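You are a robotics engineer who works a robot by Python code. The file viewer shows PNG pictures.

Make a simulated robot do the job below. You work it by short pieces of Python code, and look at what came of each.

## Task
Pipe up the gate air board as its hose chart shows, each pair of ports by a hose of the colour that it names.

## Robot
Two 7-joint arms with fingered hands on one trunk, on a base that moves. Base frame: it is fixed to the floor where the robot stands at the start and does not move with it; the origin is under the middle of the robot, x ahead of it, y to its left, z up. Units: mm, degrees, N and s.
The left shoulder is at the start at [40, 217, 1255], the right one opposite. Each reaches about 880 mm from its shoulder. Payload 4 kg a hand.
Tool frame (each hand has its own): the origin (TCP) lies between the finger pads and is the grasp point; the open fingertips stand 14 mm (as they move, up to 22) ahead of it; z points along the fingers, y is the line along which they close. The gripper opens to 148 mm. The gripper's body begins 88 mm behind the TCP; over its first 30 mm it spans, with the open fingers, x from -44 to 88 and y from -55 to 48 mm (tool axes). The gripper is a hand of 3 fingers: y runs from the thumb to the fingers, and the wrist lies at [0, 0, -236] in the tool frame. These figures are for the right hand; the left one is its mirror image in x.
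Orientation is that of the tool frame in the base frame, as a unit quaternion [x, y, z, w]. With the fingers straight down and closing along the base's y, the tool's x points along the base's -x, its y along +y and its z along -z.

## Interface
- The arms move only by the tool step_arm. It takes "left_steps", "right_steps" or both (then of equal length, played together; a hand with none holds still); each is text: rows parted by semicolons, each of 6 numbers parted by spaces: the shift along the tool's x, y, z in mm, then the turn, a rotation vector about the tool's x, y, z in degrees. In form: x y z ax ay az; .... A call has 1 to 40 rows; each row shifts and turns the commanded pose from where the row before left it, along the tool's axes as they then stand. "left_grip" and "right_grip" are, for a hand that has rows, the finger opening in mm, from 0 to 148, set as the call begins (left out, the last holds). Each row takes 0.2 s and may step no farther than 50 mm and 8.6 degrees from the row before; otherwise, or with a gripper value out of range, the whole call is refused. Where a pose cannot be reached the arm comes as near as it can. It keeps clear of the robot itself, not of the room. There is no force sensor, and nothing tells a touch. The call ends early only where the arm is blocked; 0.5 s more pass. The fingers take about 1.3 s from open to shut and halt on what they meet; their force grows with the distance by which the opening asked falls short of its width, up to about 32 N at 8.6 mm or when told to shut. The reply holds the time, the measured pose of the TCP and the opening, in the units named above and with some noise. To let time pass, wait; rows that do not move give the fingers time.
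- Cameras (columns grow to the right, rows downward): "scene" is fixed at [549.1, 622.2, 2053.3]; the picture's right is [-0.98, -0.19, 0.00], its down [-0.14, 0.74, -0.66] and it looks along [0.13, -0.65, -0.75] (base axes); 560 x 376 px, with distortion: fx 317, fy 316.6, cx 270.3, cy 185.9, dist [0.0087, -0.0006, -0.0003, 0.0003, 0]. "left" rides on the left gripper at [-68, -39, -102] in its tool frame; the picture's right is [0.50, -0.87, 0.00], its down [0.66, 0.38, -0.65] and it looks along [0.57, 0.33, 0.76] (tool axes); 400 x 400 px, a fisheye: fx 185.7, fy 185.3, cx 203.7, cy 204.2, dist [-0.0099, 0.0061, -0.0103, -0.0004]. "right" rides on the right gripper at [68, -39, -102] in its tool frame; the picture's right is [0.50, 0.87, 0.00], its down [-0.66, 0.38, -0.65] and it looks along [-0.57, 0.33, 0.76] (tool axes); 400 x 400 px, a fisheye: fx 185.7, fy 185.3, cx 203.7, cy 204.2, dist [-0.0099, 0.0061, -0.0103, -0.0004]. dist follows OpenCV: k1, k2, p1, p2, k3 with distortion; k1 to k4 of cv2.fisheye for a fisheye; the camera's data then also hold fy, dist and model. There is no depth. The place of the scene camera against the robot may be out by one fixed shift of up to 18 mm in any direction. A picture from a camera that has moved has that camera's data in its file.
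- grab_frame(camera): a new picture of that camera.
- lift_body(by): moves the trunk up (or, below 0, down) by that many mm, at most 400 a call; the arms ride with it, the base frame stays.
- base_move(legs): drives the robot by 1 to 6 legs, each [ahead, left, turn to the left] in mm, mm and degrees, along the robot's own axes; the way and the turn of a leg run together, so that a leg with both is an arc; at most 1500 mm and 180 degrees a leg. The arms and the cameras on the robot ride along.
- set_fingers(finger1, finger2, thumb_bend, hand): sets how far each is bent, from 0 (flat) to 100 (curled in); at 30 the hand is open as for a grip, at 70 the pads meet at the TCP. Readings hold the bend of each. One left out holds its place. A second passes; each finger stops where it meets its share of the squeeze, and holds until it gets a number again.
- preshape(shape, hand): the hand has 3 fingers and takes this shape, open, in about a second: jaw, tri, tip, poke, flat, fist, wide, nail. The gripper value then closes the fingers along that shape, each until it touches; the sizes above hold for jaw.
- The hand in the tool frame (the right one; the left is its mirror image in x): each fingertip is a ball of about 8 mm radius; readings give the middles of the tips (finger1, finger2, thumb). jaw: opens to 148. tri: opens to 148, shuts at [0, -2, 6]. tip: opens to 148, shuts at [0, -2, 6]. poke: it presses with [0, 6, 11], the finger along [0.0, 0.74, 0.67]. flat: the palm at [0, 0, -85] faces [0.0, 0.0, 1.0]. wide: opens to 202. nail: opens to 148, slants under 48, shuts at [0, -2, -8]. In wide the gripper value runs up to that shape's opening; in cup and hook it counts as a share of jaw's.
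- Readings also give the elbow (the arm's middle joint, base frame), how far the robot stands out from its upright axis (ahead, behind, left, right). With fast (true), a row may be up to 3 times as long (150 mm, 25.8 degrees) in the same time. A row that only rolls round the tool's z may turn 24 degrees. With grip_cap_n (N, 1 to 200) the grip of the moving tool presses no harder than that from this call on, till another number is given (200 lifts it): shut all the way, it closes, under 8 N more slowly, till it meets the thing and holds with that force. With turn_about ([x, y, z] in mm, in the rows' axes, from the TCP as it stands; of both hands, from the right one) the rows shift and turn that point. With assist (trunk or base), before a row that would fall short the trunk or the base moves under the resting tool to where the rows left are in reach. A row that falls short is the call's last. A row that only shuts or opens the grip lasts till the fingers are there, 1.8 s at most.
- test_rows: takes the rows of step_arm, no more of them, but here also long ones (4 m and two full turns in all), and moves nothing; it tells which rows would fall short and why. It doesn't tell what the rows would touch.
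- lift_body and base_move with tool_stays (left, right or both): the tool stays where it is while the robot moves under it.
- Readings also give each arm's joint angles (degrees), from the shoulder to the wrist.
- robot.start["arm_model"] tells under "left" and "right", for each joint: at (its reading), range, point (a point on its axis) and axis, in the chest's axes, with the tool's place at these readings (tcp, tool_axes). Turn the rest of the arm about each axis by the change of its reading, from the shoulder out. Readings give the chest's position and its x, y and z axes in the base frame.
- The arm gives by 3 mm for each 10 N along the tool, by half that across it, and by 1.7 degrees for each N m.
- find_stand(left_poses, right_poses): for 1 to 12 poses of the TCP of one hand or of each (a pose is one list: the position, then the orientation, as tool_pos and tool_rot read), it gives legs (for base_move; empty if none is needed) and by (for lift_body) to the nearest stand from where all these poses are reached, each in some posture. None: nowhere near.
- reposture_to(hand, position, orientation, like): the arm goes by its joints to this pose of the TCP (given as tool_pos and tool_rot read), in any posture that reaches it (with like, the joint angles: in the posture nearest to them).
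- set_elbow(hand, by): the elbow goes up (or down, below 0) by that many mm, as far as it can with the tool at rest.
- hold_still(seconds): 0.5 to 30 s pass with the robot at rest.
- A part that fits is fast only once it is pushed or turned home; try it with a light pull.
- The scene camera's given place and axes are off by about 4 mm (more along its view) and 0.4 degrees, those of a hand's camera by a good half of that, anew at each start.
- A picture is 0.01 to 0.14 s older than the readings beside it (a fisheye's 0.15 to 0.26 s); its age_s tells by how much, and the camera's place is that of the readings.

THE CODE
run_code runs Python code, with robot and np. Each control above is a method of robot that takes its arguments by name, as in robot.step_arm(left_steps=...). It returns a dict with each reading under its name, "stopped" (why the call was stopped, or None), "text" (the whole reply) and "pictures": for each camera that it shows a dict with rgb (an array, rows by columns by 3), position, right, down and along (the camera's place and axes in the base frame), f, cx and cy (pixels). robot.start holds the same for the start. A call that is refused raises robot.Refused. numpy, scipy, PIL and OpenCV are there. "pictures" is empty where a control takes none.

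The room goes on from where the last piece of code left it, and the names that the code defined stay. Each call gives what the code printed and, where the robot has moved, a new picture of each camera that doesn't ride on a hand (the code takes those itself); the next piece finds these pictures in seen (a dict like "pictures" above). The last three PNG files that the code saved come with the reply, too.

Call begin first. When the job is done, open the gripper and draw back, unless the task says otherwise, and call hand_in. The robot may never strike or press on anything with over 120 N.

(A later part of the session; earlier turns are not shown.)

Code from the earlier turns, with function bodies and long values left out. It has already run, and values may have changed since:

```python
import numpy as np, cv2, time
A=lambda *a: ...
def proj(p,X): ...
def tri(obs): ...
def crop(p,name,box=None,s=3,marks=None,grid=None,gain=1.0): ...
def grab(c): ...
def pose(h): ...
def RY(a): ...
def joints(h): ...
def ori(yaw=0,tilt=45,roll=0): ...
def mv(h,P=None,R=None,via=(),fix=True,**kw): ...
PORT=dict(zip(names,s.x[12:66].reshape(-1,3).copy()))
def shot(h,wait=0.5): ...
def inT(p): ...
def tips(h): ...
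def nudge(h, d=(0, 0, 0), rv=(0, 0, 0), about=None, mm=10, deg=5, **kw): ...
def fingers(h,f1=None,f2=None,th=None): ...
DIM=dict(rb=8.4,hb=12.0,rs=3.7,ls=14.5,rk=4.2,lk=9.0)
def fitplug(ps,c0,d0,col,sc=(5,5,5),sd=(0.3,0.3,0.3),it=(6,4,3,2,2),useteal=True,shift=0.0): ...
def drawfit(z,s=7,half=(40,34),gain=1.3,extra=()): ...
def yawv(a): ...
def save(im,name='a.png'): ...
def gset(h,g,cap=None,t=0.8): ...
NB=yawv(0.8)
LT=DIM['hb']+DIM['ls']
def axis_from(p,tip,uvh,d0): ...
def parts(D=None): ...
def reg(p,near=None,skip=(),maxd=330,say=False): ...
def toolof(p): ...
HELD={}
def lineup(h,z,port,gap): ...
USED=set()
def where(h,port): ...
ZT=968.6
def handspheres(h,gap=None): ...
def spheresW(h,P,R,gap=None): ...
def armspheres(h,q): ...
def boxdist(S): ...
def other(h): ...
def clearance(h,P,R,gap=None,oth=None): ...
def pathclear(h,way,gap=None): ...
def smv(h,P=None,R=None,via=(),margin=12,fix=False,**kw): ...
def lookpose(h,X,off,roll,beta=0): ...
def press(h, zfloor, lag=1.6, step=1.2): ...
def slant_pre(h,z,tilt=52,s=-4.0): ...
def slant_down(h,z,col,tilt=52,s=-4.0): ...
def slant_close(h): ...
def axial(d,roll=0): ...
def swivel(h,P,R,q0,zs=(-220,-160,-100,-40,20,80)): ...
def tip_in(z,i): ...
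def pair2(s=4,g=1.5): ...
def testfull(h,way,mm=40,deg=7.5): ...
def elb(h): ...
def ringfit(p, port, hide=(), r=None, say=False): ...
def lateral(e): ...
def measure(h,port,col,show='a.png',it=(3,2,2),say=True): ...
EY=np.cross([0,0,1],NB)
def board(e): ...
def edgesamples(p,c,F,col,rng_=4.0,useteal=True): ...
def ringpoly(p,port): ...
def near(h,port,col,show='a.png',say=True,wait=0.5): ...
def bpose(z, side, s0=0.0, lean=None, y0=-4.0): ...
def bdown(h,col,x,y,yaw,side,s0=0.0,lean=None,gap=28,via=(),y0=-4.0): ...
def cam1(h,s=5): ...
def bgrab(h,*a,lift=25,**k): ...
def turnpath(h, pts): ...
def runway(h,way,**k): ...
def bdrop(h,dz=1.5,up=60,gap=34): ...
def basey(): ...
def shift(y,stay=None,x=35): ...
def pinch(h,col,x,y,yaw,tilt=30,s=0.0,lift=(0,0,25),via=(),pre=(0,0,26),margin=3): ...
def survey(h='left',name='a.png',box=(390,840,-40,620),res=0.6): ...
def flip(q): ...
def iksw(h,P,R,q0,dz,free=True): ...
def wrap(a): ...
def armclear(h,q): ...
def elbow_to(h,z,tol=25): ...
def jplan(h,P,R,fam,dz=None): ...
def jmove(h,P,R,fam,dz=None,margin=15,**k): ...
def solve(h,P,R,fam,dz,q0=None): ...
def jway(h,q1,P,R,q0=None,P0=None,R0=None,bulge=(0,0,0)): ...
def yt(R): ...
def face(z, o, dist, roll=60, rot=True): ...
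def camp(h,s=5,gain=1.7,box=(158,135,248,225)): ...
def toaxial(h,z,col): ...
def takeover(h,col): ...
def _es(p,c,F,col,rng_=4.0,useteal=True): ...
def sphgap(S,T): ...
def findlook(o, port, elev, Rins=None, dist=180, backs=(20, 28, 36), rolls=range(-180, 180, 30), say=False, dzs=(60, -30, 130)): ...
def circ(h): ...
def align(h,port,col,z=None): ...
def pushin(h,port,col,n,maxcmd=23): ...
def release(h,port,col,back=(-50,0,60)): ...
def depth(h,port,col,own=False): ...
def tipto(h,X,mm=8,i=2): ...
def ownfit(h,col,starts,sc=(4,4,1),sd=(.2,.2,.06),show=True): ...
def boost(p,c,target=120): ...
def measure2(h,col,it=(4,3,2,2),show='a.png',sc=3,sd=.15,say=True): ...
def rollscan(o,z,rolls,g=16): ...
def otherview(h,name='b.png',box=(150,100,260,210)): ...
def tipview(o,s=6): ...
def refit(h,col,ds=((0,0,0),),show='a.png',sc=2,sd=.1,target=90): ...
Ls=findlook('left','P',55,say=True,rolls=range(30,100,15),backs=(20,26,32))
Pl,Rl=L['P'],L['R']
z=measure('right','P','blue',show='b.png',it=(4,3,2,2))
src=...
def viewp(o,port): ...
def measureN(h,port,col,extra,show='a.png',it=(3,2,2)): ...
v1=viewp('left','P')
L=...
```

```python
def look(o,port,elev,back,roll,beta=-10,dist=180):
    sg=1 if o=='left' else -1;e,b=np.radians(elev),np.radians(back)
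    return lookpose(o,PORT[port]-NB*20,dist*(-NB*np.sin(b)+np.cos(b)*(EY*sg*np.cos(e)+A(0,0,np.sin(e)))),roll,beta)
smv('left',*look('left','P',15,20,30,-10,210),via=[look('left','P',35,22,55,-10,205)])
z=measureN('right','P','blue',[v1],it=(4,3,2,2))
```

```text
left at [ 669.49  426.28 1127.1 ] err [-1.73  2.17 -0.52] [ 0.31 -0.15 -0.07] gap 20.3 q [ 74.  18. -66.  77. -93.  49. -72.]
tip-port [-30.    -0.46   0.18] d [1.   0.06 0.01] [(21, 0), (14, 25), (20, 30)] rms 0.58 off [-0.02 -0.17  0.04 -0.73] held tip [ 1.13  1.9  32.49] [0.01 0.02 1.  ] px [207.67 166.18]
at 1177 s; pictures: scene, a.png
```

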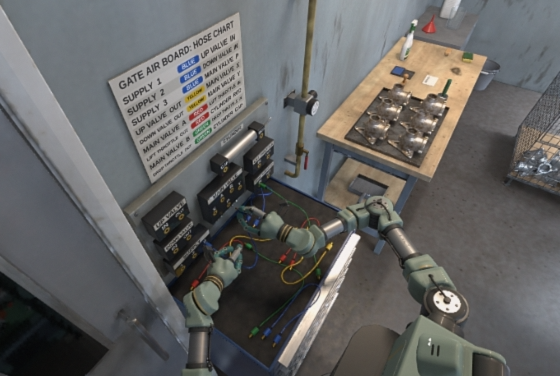

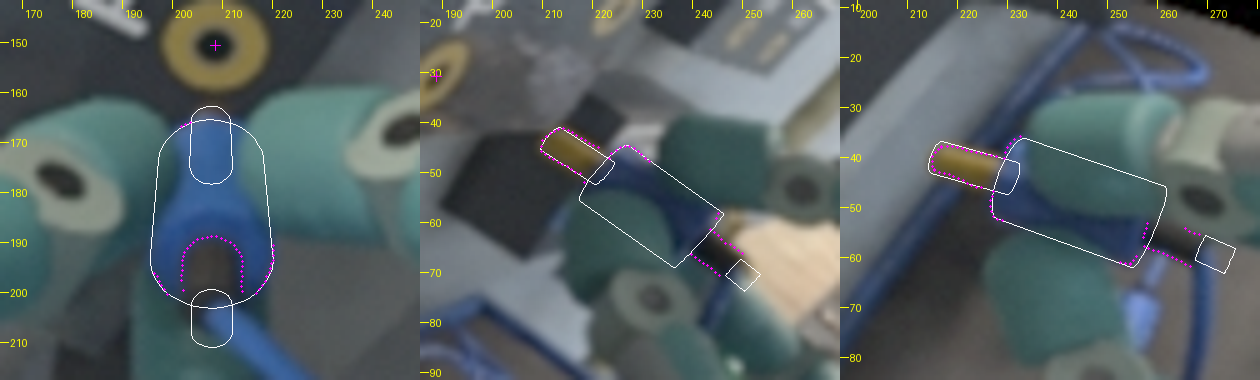

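```python
src='''
def closein(h,port,col,z):
    lineup(h,z,port,10)
    for gap,tol in((9,0.7),(2.5,0.42)):
        for i in range(9):
            n=near(h,port,col,show=None);e=n['e']
            if np.abs(e[1:]).max()>6 or e[0]>-0.3: save(n['im']);raise Exception('odd reading')
            r=np.hypot(*e[1:])
            if (r<tol+0.04*i and abs(e[0]+gap)<1.2) or i==8: break
            k=0.9 if r>1.0 else 0.7
            nudge(h,board(A(-gap-e[0] if abs(e[0]+gap)>0.6 else 0,-k*e[1],-k*e[2])),mm=4)
    save(n['im']);return n
'''
open('lib12.py','a').write(src);exec(src)
smv('left',*look('left','P',50,25,70,-8,185),via=[look('left','P',35,22,55,-10,205)])
n=closein('right','P','blue',z)
if np.hypot(*n['e'][1:])<0.6: ok=pushin('right','P','blue',n)
```

```text
left at [ 701.72  426.77 1179.6 ] err [1.04 0.56 1.57] [-0.36 -0.44  0.17] gap 20.3 q [ 101.    7.  -88.   65. -107.   70.  -82.]
near [-11.37   0.56   0.79] own [-10.43   1.23   0.25] ringn 43 72 [(7, 23)] miss [0.4, 0.3] tcp [-41.95   1.8    1.94]
near [-9.28 -0.38  0.91] own [-7.63  0.54  0.28] ringn 36 59 [(12, 19)] miss [0.2, 0.2] tcp [-41.31   0.77   2.34]
near [-9.02  0.96 -0.09] own [-7.97  1.64 -0.62] ringn 41 60 [(12, 18)] miss [0.3, 0.2] tcp [-40.63   1.49   0.64]
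near [-9.46 -0.05 -0.43] own [-8.39  0.61 -0.91] ringn 39 63 [(12, 20)] miss [0.2, 0.2] tcp [-41.3    0.23  -0.56]
near [-9.49 -0.11 -0.33] own [-8.38  0.6  -0.87] ringn 39 63 [(11, 20)] miss [0.3, 0.2] tcp [-41.34   0.33  -0.46]
near [-2.36 -0.33  0.09] own [-1.62  0.33 -0.5 ] ringn 32 56 [(11, 5)] miss [0.5, 0.4] tcp [-34.48   0.24   1.14]
  cmd 3.2 seen [ 2.27 -0.1   0.24] own [ 3.66  1.07 -0.81] tips [4.8 6.  4.4]
  cmd 6.2 seen [ 5.21  0.04 -0.15] own [ 6.85  0.75 -0.52] tips [4.7 6.  4.4]
  cmd 9.2 seen [6.09 0.04 0.03] own [ 8.77  1.04 -0.37] tips [4.6 5.3 5.2]
  cmd 12.2 seen [ 7.1  -0.01  0.35] own [10.28  1.36 -0.36] tips [4.5 5.3 5.2]
  cmd 15.2 seen [11.11 -0.59  1.21] own [14.24  1.33 -0.26] tips [4.5 5.3 5.2]
  cmd 17.2 seen [12.15  0.3   0.32] own [14.67  1.47 -0.35] tips [4.5 5.3 5.2]
  cmd 11.6 seen [11.64 -0.29  0.77] own [14.25  1.26 -0.37] tips [4.8 5.3 4.7]
  cmd 8.6 seen [11.35 -0.44  0.67] own [13.86  1.15 -0.55] tips [4.8 5.3 4.7]
  cmd 11.6 seen [11.77 -0.23  0.5 ] own [14.15  1.15 -0.5 ] tips [4.8 5.3 4.7]
SEATED
at 1203 s; pictures: scene, a.png
```

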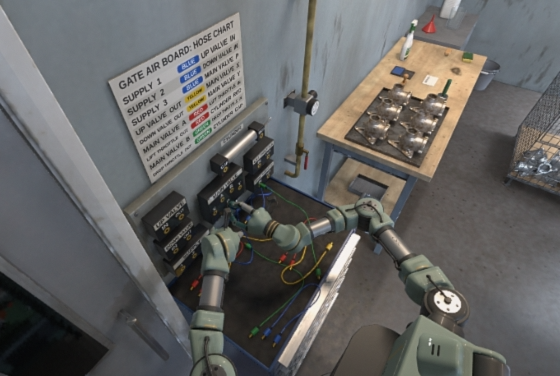

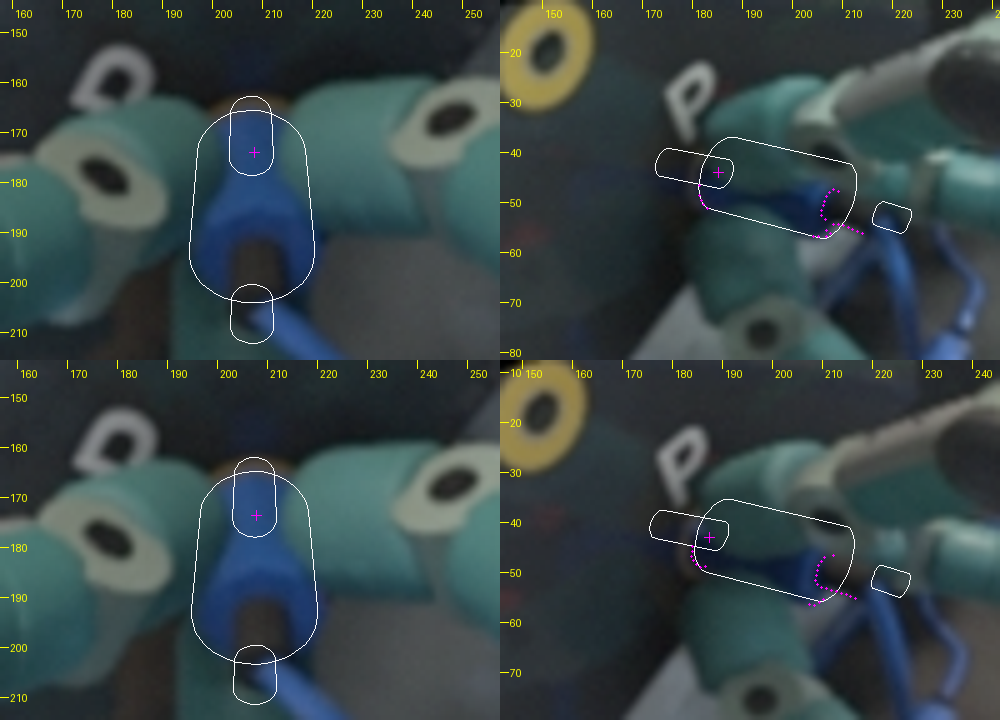

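```python
for d in(5,3,-8):
    nudge('right',NB*d,mm=2);n=near('right','P','blue',show=None,say=False);print(d,n['e'],n['e0'],depth('right','P','blue')[0])
def release(h,port,col):
    gset(h,34,t=0.8);nudge(h,(-30,0,8),mm=8);USED.add(port)
    po=reg(shot(other(h)),skip=(port,));ph=reg(shot(h,0),skip=(port,))
    z=fitplug([ph,po],PORT[port]-NB*(DIM['hb']+1.2),NB,col,it=(3,2,2),sc=(2,1,1),sd=(.03,.03,.03),shift=0.5)
    print('seated',port,'depth/lateral',lateral(z['tip']-PORT[port]),z['d'],z['n'],'rms %.2f'%z['rms'],'single view',depth(h,port,col)[0])
    save(drawfit(z,6,half=(50,40),gain=1.5),'b.png')
release('right','P','blue')
crop(shot('left'),'a.png',(100,0,340,160),s=4,gain=1.5)
```

```text
5 [11.34 -0.65  0.99] [14.4   1.25 -0.48] 12.071955523515925
3 [12.08 -0.19  0.49] [14.6   1.15 -0.41] 12.382055093483649
-8 [11.58 -0.65  1.23] [14.05  1.18 -0.37] 12.219992479488244
seated P depth/lateral [12.59  0.57  0.2 ] [1.   0.   0.03] [(47, 0), (57, 0)] rms 0.48 single view 12.483906313718641
at 1215 s; pictures: scene, b.png, a.png
```

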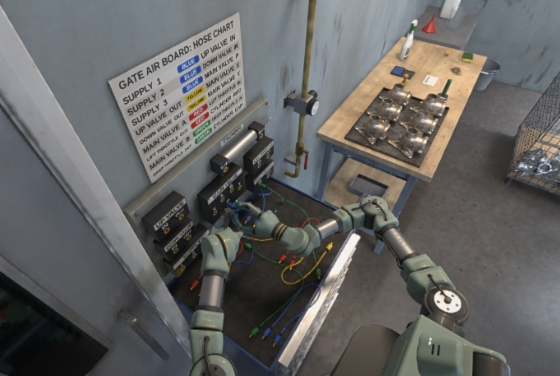

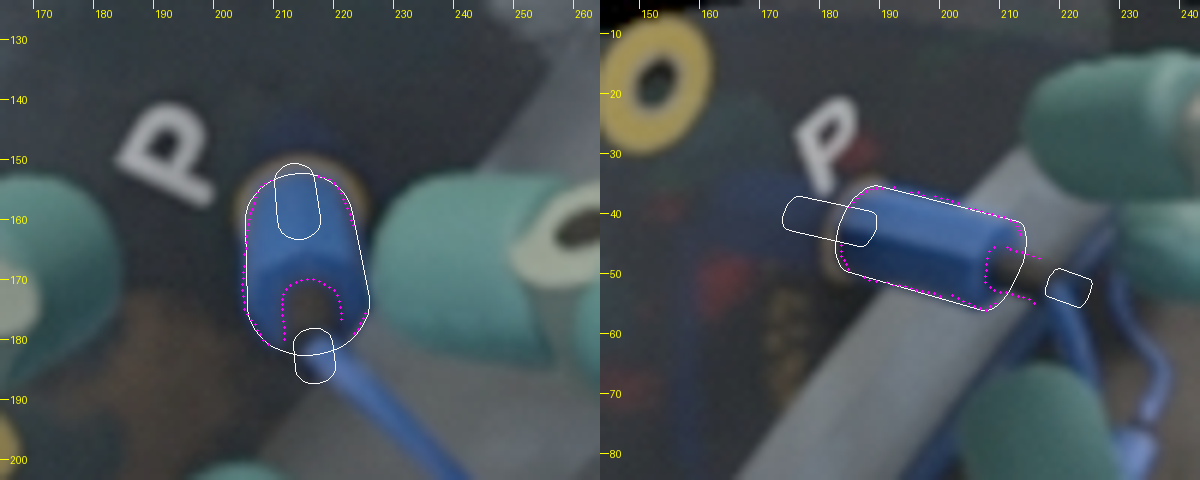

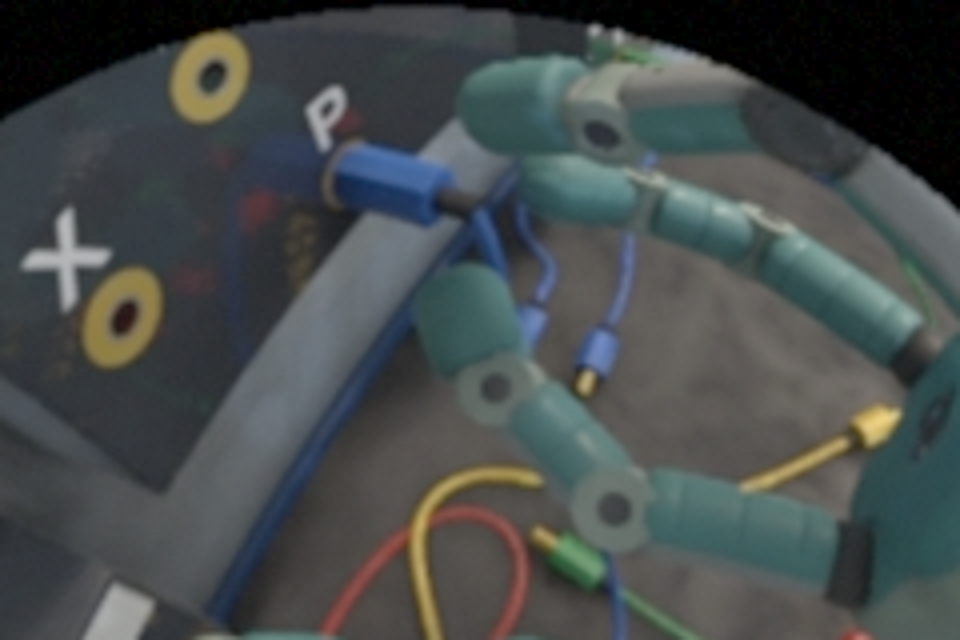

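```python
nudge('right',(-45,0,0),mm=10)
pl=shot('left');pr=shot('right',0)
a=crop(pl,None,(150,10,310,150),s=5,grid=20,gain=1.5);b=crop(pr,None,(160,100,320,240),s=5,grid=20,gain=1.5)
save(np.hstack([np.array(a),np.array(b)]));print(pose('right')[0])
```

```text
[ 690.92  313.56 1184.2 ]
at 1217 s; pictures: scene, a.png
```

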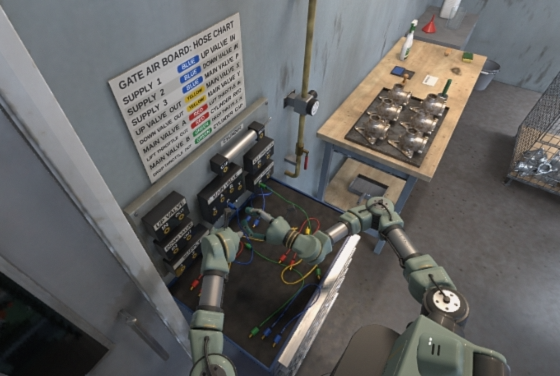

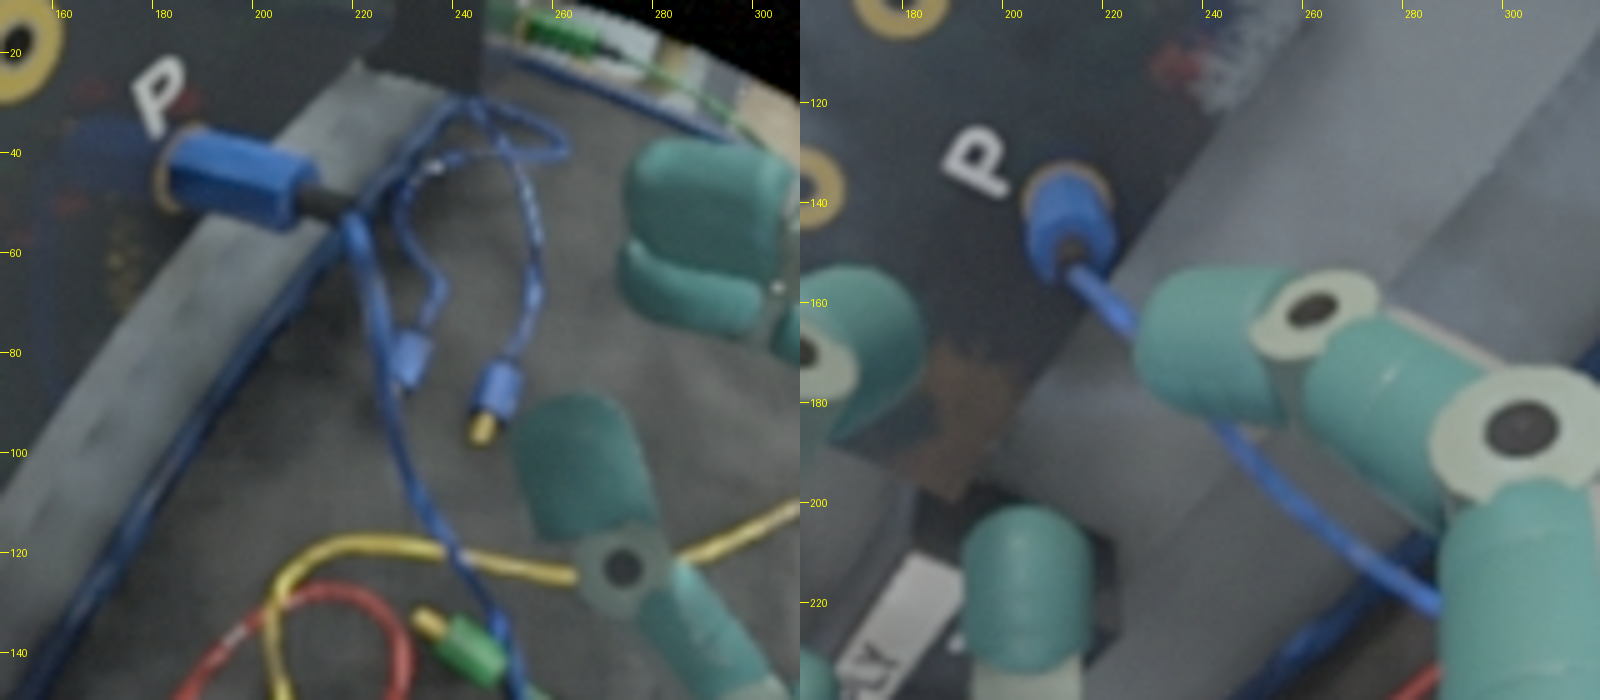

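```python
def trace(pa,ua,pb,ub):
    ub=A(ub);T=np.vstack([np.linspace(ub[i],ub[i+1],30) for i in range(len(ub)-1)]);out=[]
    for u in ua:
        r=[tri([(pa,u),(pb,t)]) for t in T];k=int(np.argmin([sum(a[1]) for a in r]));out.append(r[k][0]);print(u,r[k][0],r[k][1],T[k])
    return A(out)
H=trace(pl,[(220,54),(224,70),(228,88),(233,108),(241,122),(250,138)],pr,[(213,154),(226,166),(243,186),(258,201),(272,212),(287,221)])
```

```text
(220, 54) [ 751.34  312.28 1174.82] [0.0, 0.0] [214.79 155.66]
(224, 70) [ 746.21  315.97 1156.51] [0.1, 0.1] [228.93 169.45]
(228, 88) [ 739.27  321.73 1134.83] [0.1, 0.1] [244.03 187.03]
(233, 108) [ 730.58  325.94 1101.21] [0.0, 0.0] [267.17 208.21]
(241, 122) [ 719.67  324.85 1073.8 ] [2.1, 2.6] [287. 221.]
(250, 138) [ 707.11  330.49 1075.94] [11.2, 13.9] [287. 221.]
at 1217 s; pictures: none, as the robot has not moved
```

```python
h='right';R=ori(0.8,88)
fingers(h,60,60,35)
smv(h,A(700,320,1146),R,margin=5);
K=A(753,312,1177)
def tc(th,r=38,y=None):
    t=np.radians(th);X=K+r*A(-np.cos(t),0,np.sin(t))+10*A(-np.sin(t),0,-np.cos(t));X[1]=312+8*max(0,-th)/72;return X-R.apply([0,4,6])
mv(h,tc(-80),R,mm=8)
fingers(h,70,70)
I=[np.array(crop(shot('left'),None,(150,10,310,150),s=3,gain=1.5))]
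mv(h,tc(-30),R,via=[(tc(a),R) for a in(-70,-60,-50,-40)],mm=5,fix=False)
I.append(np.array(crop(shot('left'),None,(150,10,310,150),s=3,gain=1.5)))
mv(h,tc(15),R,via=[(tc(a),R) for a in(-20,-10,0,8)],mm=5,fix=False)
I.append(np.array(crop(shot('left'),None,(150,10,310,150),s=3,gain=1.5)));save(np.hstack(I))
crop(shot(h),'b.png',(140,100,320,280),s=4,gain=1.4);print(clearance(h,*pose(h))['other'])
```

```text
right bend [60.0, 60.0, 37.0] tips [[24.1, 14.5, 6.0], [-22.6, 12.8, 5.4], [0.3, -74.4, 5.9]]
right at [ 702.76  322.47 1146.7 ] err [2.76 2.47 0.7 ] [-0.38 -0.09 -0.  ] gap 75.5 q [ 73.  46. -85. 116.  10. -81. -66.]
right at [ 750.89  321.21 1140.8 ] err [ 0.49  0.4  -1.25] [-0.16 -0.05 -0.09] gap 75.5 q [ 75.  43. -87. 104.   7. -72. -66.]
right bend [69.0, 69.0, 37.0] tips [[7.3, 3.8, 6.3], [-8.0, 5.2, 6.2], [0.3, -74.4, 5.9]]
right at [ 717.64  313.96 1153.1 ] err [-1.6  -1.29 -0.45] [-0.16 -0.05 -0.09] gap 63.9 q [ 75.  46. -86. 113.  10. -77. -67.]
right at [ 708.58  311.48 1181.4 ] err [ 0.73 -0.44  0.02] [ 0.17 -0.45  0.12] gap 64.1 q [ 77.  48. -84. 116.  14. -79. -68.]
39.462081918104666
at 1228 s; pictures: scene, a.png, b.png
```

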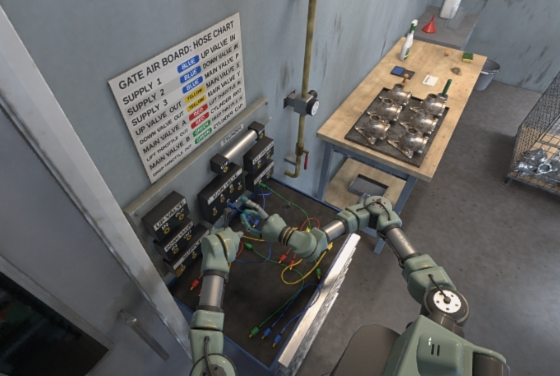

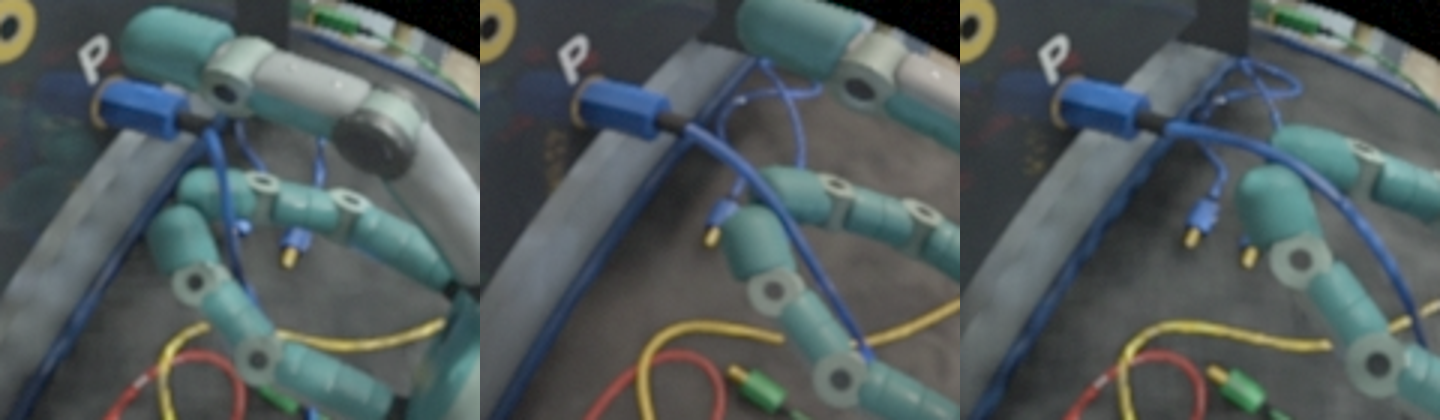

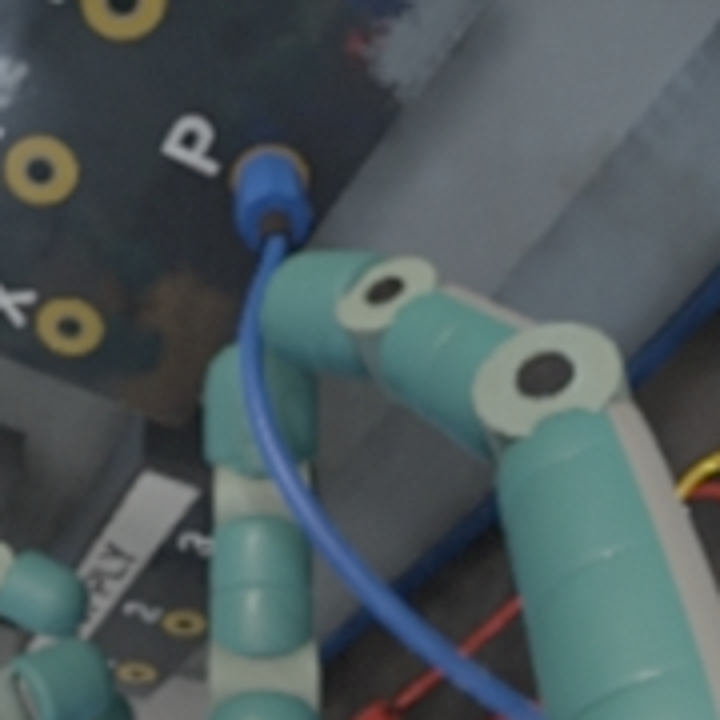

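```python
mv(h,tc(-20),R,mm=5,fix=False)
fingers(h,55,55);nudge(h,(-25,0,25),mm=8);nudge(h,(-30,0,10),mm=10)
pl=shot('left');pr=shot('right',0)
a=crop(pl,None,(150,10,310,150),s=4,grid=20,gain=1.5);b=crop(pr,None,(160,100,320,240),s=4,grid=20,gain=1.5)
save(np.hstack([np.array(a),np.array(b)]));print(pose('right')[0],clearance(h,*pose(h))['other'])
```

```text
right at [ 714.91  312.46 1158.3 ] err [ 0.05 -1.68 -0.51] [0.09 0.18 0.06] gap 64.1 q [ 75.  47. -86. 114.  11. -78. -66.]
right bend [55.0, 55.0, 37.0] tips [[31.8, 18.0, 5.6], [-31.0, 18.1, 5.7], [0.3, -74.4, 5.9]]
[ 660.    314.07 1194.6 ] 40.93427976107241
at 1234 s; pictures: scene, a.png
```

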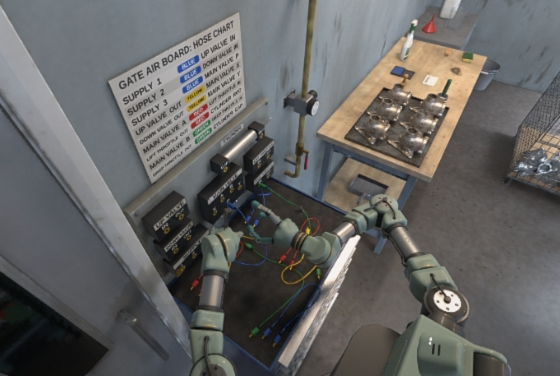

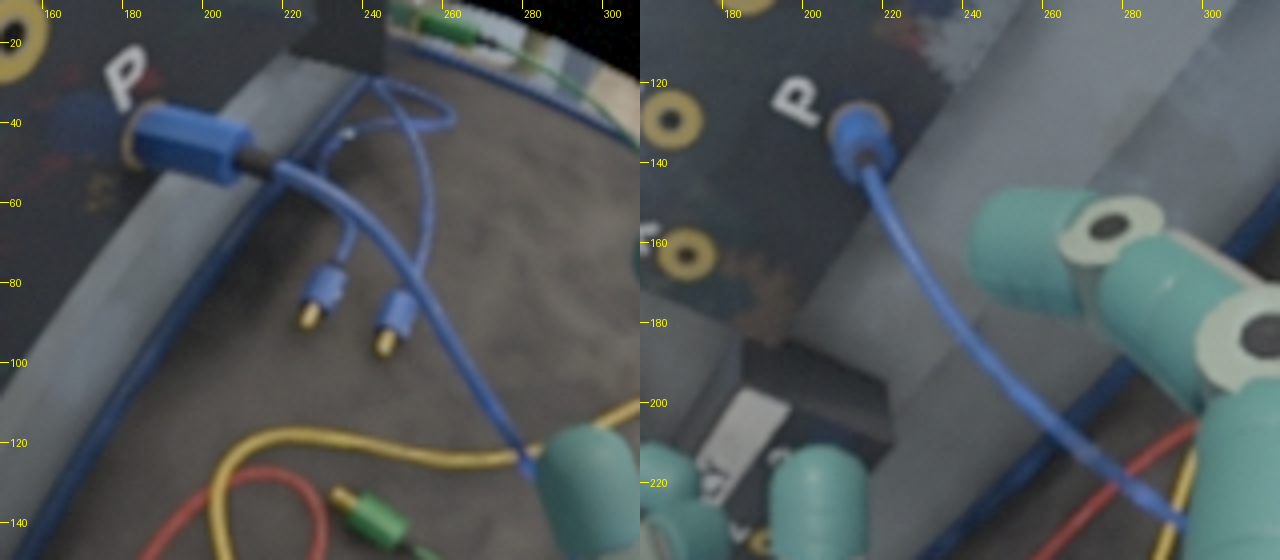

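```python
OPT['nohose']=False
gset('right',34,t=0.5)
smv('right',A(600,180,1270),ori(5,80),via=[(A(640,290,1240),ori(1,86))])
smv('left',A(560,520,1200),ori(-20,10),via=[(A(630,470,1220),pose('left')[1])])
gset('left',148,t=0.5)
p1=survey('left');crop(p1,'b.png',None,s=2,grid=20,gain=1.3)
ps=grab('scene');crop(ps,'c.png',(150,150,370,370),s=5,grid=20,gain=1.3)
```

```text
right at [ 600.28  179.69 1271.5 ] err [ 0.28 -0.31  1.5 ] [ 0.34 -0.1   0.07] gap 34.2 q [ 91.  78. -78. 130.  46. -60. -95.]
left at [ 558.93  521.19 1199.7 ] err [-1.07  1.19 -0.3 ] [0.2  0.14 0.01] gap 20.3 q [ 112.   12.  -90.   84. -113.  110.   18.]
at 1244 s; pictures: scene, a.png, b.png, c.png
```

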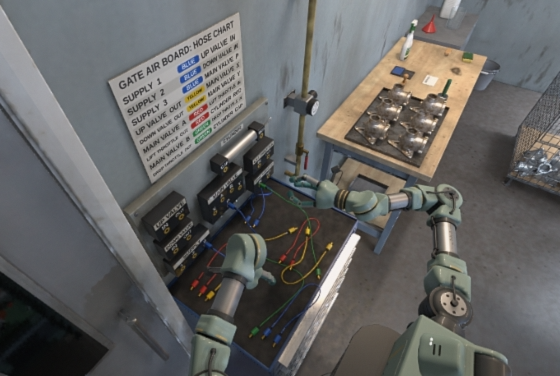

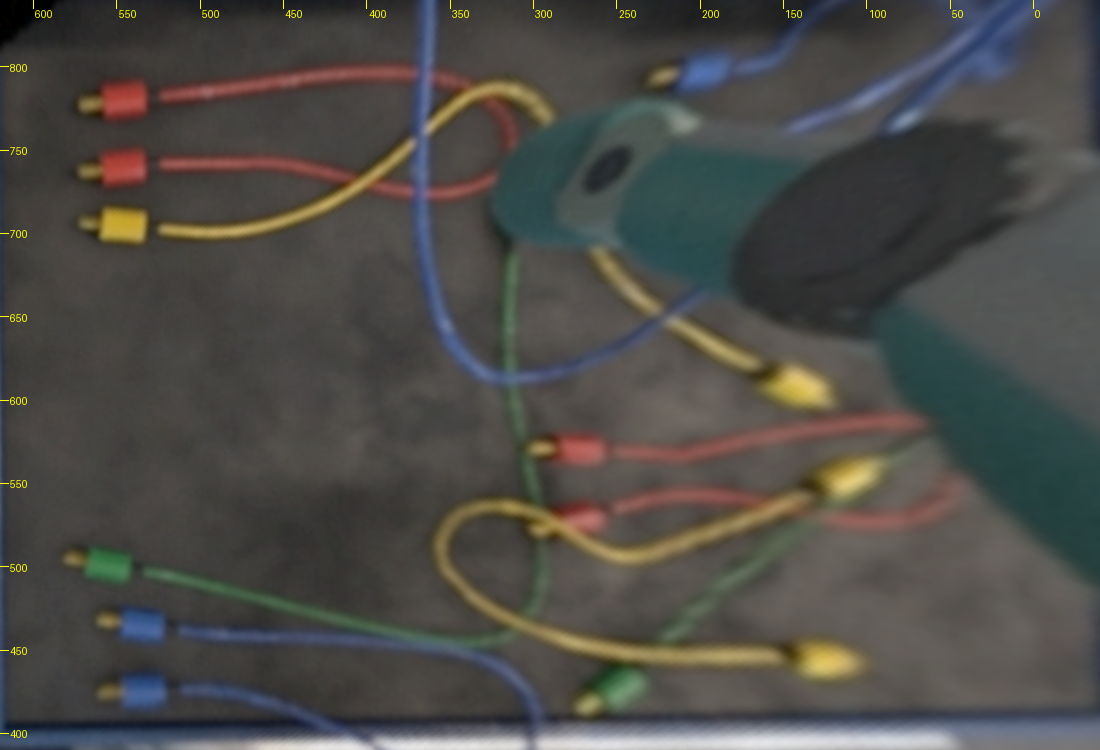

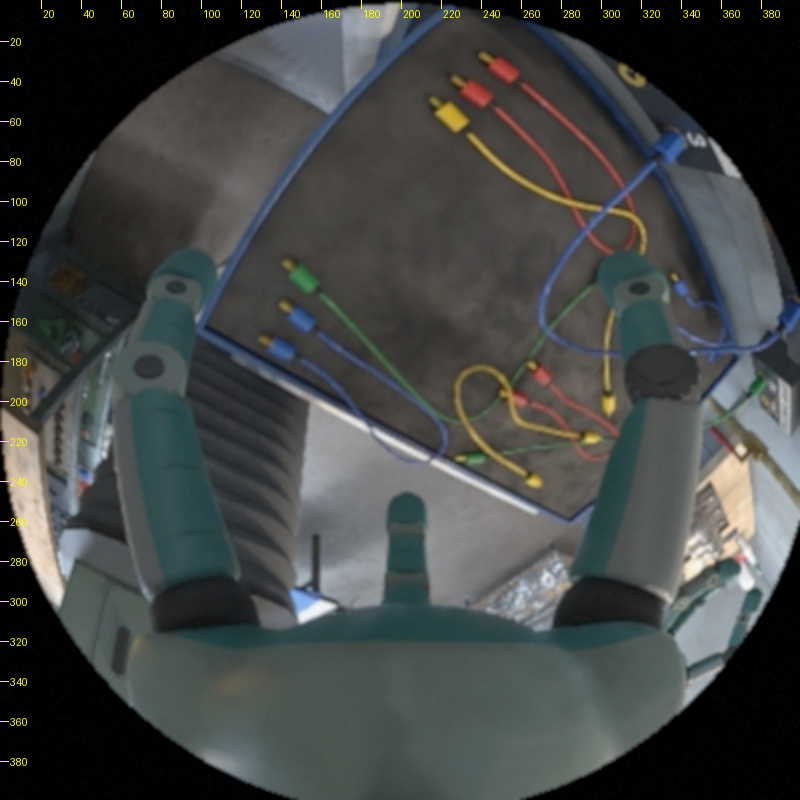

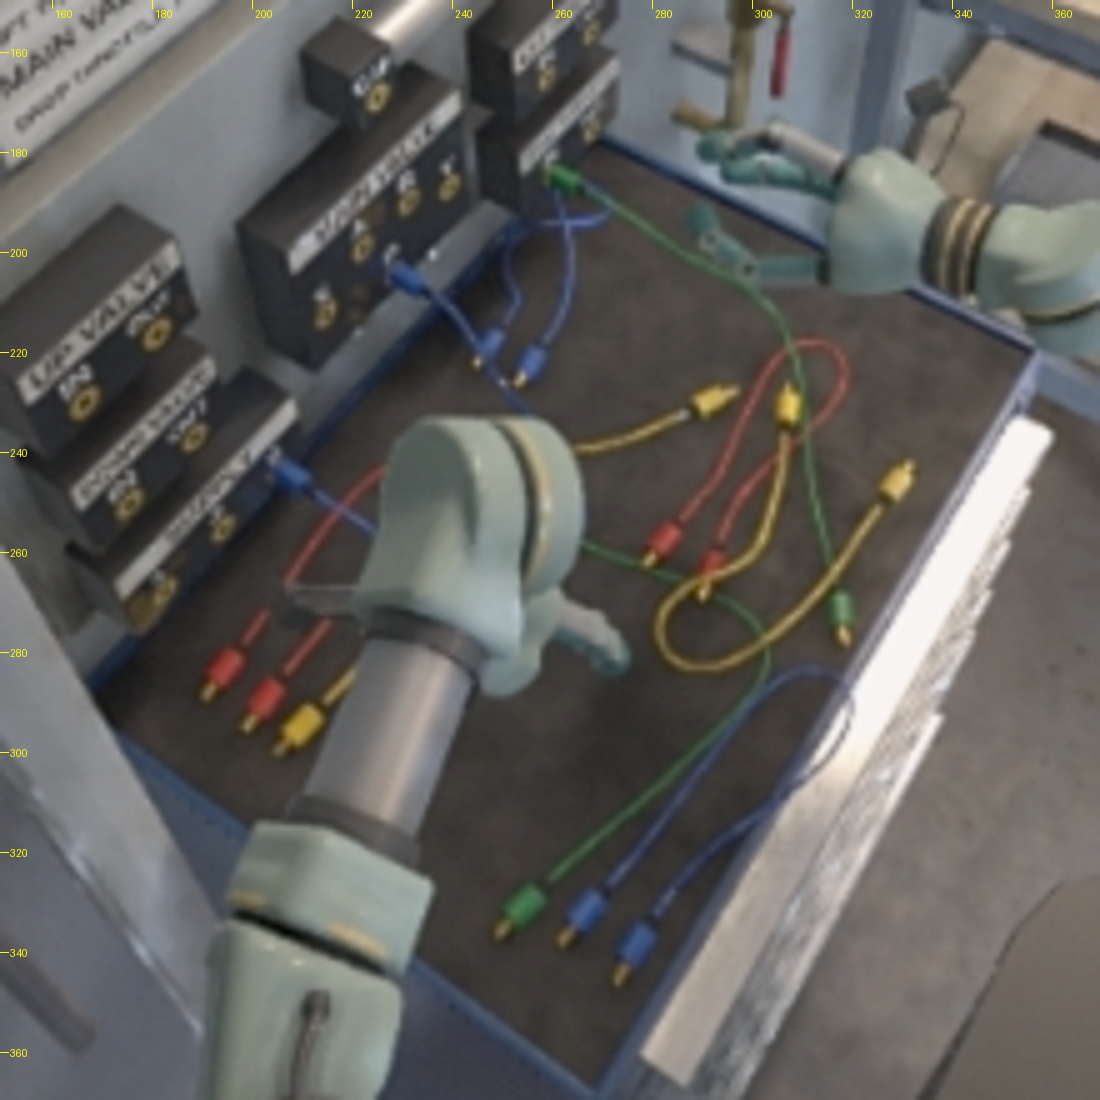

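```python
h='left'
gset(h,50,cap=12,t=0.5)
smv(h,A(600,560,1100),ori(-180,0),via=[(A(570,550,1170),ori(-100,0))])
z=bgrab(h,'yellow',705,547,86,1,s0=-1.0,via=[(A(680,552,1030),ori(178,0))],lift=25)
print(joints(h))
```

```text
left at [ 601.09  558.29 1101.4 ] err [ 1.09 -1.71  1.4 ] [-0.19 -0.29 -0.11] gap 50.0 q [ 108.   10. -107.   72.  -99.  100. -153.]
Traceback (most recent call last):
  File "code177", line 4, in <module>
    z=bgrab(h,'yellow',705,547,86,1,s0=-1.0,via=[(A(680,552,1030),ori(178,0))],lift=25)
Exception: left hand would fall short: row 1, 2 (row 1: joint 7 at its end (1 is at the shoulder); short by 11.0 mm and 0.0 degrees; no clear posture reaches the last pose from here; it does with the base 100.0 mm ahead and 0.0 to the left; it does with the tool turned by [-14.0, -27.0, 0.0] degrees about the base axes; with assist the robot looks for a place from which the rows are in reach)
at 1252 s; pictures: scene
```

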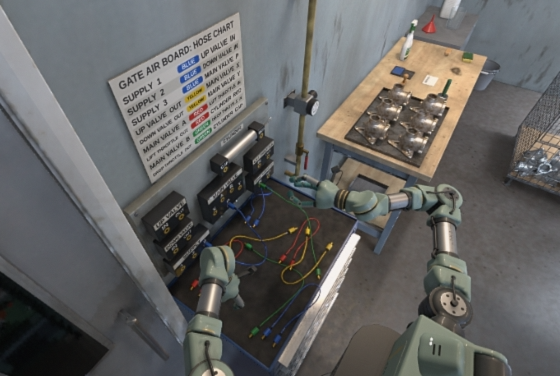

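```python
by=basey()
for x,yaw in((705,86),(740,92)):
  for lean in(8,14):
    P,R=bpose(dict(c=A(x,547,ZT),d=yawv(yaw)),1,-1,(0,-lean,0))
    print(x,lean,P.round(1),{k:round(v) for k,v in clearance('left',P+A(0,0,30),R,50).items() if v<40})
    for b in(535,440,360):
        q,m,E=solve('left',P+A(0,by-b,30),R,1,60,joints('left'));print('   base',b,None if q is None else q.round(),round(m))
```

```text
705 8 [708.  545.7 977. ] {'tray': 28, 'rimL': 33, 'blocksL': 37, 'door': 31}
   base 535 [ 102.   -9. -144.   37.  -61.   75. -173.] -1
   base 440 [ 103.    7. -130.   50.  -80.   76. -170.] 2
   base 360 [ 103.   17. -127.   55.  -85.   76. -175.] -3
705 14 [707.4 545.7 979.1] {'tray': 27, 'rimL': 37, 'door': 31}
   base 535 [ 103.   -2. -129.   50.  -84.   71. -157.] 15
   base 440 [ 102.   13. -121.   62.  -95.   72. -158.] 14
   base 360 [ 103.   22. -121.   66.  -97.   71. -163.] 9
740 8 [743.2 546.1 977. ] {'tray': 28, 'rimL': 31, 'blocksL': 2, 'door': 28}
   base 535 None -99
   base 440 None -99
   base 360 None -99
740 14 [742.5 546.1 979.1] {'tray': 27, 'rimL': 35, 'blocksL': 15, 'door': 28}
   base 535 None -99
   base 440 [ 103.    3. -139.   45.  -70.   67. -166.] 6
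   base 360 [ 103.   14. -133.   50.  -77.   67. -169.] 3
at 1252 s; pictures: none, as the robot has not moved
```

```python
shift(440,stay='left')
h='left'
Rl=RY(-13)*ori(176,0)
z=bgrab(h,'yellow',705,547,86,1,s0=-1.0,lean=(0,-13,0),via=[(A(680,555,1040),Rl)],lift=25)
print(joints(h))
```

```text
base [ 34.84 437.89   0.  ] -23.3
left at [ 710.39  544.17 1011.  ] err [ 2.92 -1.55  0.28] [-0.01  0.06 -0.12] gap 50.0 q [  97.   14. -109.   61. -109.   82. -161.]
plug [703.49 547.32 968.69] yaw 84.8 [(62, 22)] rms 0.37
down [ 1.66 -0.22  0.78] [-19.   11.6   5.9  19.2  11.1   6.5  -0.7 -21.7   6.2]
held [-12.    7.4   5.5  12.4   5.8   5.2  -0.9 -16.7   4.6] 18.4
[  96.8   15.2 -109.1   61.9 -108.6   81.3 -161.2]
at 1275 s; pictures: scene, a.png
```

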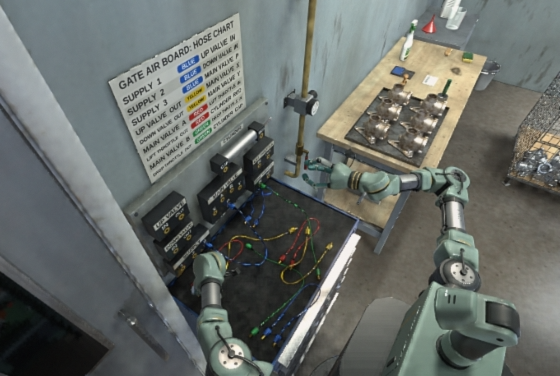

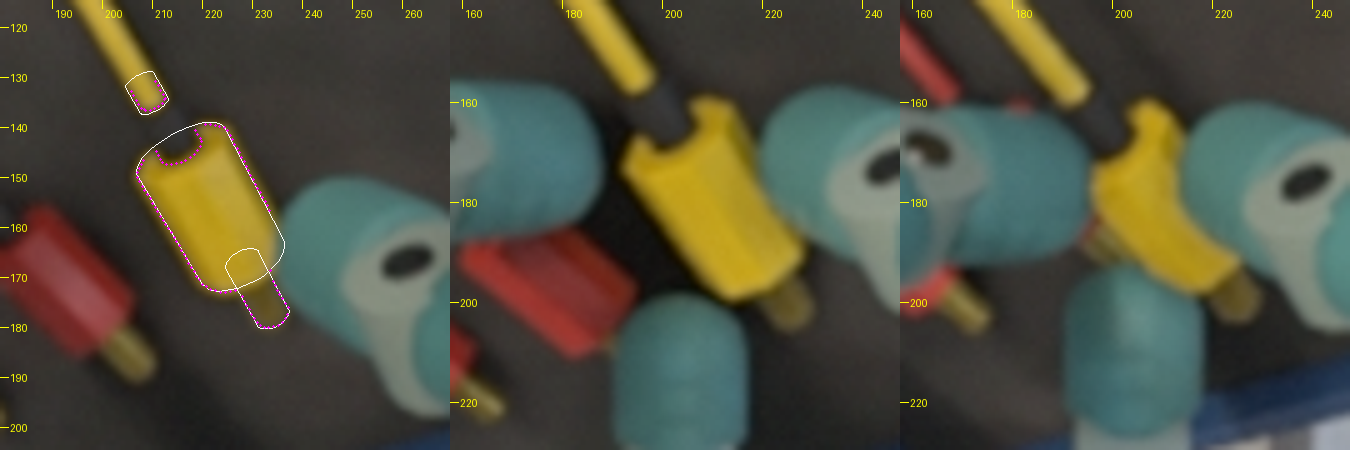

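```python
way=turnpath(h,[(600,555,1000,15),(515,500,1000,50),(500,410,998,80)])
runway(h,way,mm=20,deg=6)
bdrop(h,dz=2,up=60)
gset(h,148,t=0.5)
smv(h,A(520,500,1150),ori(-20,10),via=[(A(500,430,1120),ori(-90,0))])
p1=survey('left')
```

```text
left at [497.11 409.64 998.9 ] err [-2.89 -0.36  0.9 ] [ 0.05  0.03 -0.18] gap 18.4 q [  96.    1. -102.   90. -123.  111.  -54.]
left at [ 518.88  498.39 1150.3 ] err [-1.12 -1.61  0.3 ] [-0.2   0.04 -0.02] gap 147.5 q [  99.   25.  -77.  106. -129.  122.   20.]
at 1289 s; pictures: scene, a.png
```

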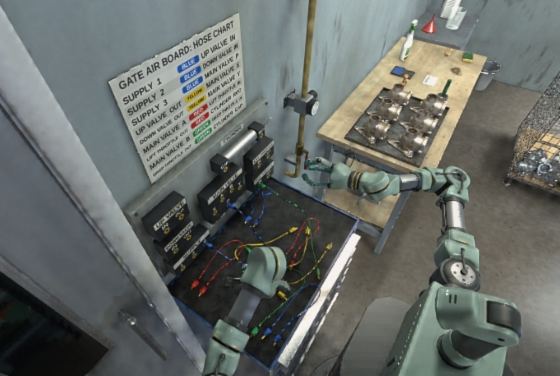

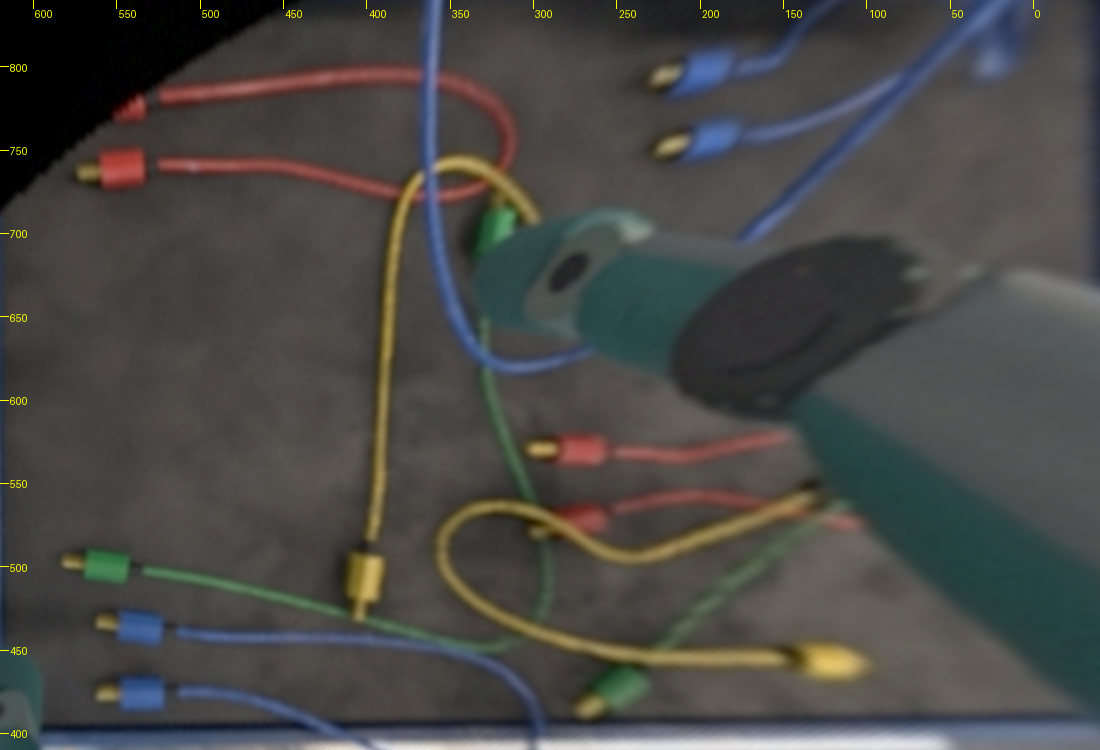

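```python
gset(h,50,cap=12,t=0.5)
Rl=RY(-16)*ori(181,0)
smv(h,A(600,560,1080),Rl,via=[(A(550,540,1130),ori(-100,0))])
z=bgrab(h,'red',739,547,91,1,s0=-1.0,lean=(0,-16,0),via=[(A(700,555,1025),Rl)],lift=15)
print(joints(h))
```

```text
left at [ 599.83  561.23 1078.4 ] err [-0.17  1.23 -1.6 ] [ 0.24 -0.33  0.26] gap 49.6 q [ 106.   29. -103.  100. -120.   92. -135.]
left at [ 744.99  545.24 1011.7 ] err [ 3.78 -0.83 -0.06] [ 0.11  0.22 -0.24] gap 49.6 q [  94.   11. -104.   50. -113.   83. -162.]
plug [738.73 547.27 968.67] yaw 94.4 [(60, 23)] rms 0.75
down [-0.46 -1.46  0.06] [-19.2  10.6   6.7  18.8   9.5   5.4   0.5 -21.7   4.4]
held [-10.7   7.5   4.8  12.1   6.7   5.4   0.2 -16.4   6.3] 16.4
[  92.5   12.1 -104.2   52.4 -113.8   81.  -156.2]
at 1315 s; pictures: scene, a.png
```

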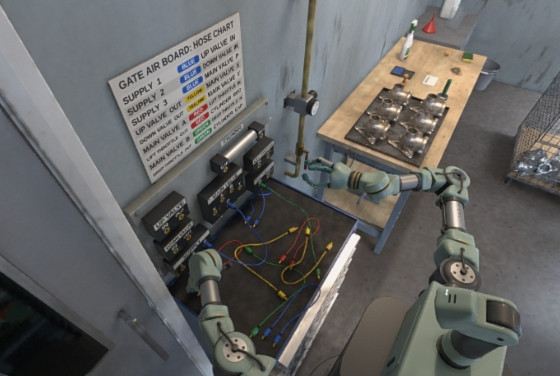

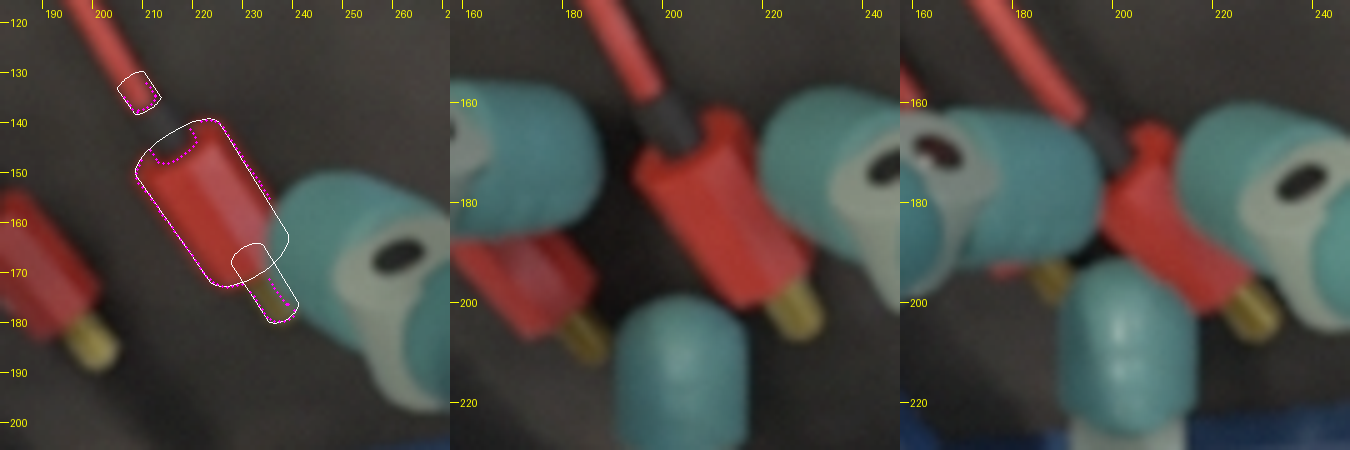

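```python
way=turnpath(h,[(660,555,995,10),(570,545,998,35),(522,480,995,62)])
runway(h,way,mm=20,deg=6)
bdrop(h,dz=2,up=60)
gset(h,148,t=0.5)
smv(h,A(530,530,1160),ori(-10,12),via=[(A(520,490,1120),ori(-90,0))])
p1=survey('left')
```

```text
left at [519.94 480.77 995.6 ] err [-2.06  0.77  0.6 ] [-0.09  0.29 -0.1 ] gap 16.8 q [  95.   12. -102.   98. -132.  112.  -63.]
left at [ 530.36  528.37 1160.3 ] err [ 0.36 -1.63  0.3 ] [0.16 0.16 0.1 ] gap 147.5 q [  97.   28.  -73.  106. -136.  129.   22.]
at 1329 s; pictures: scene, a.png
```

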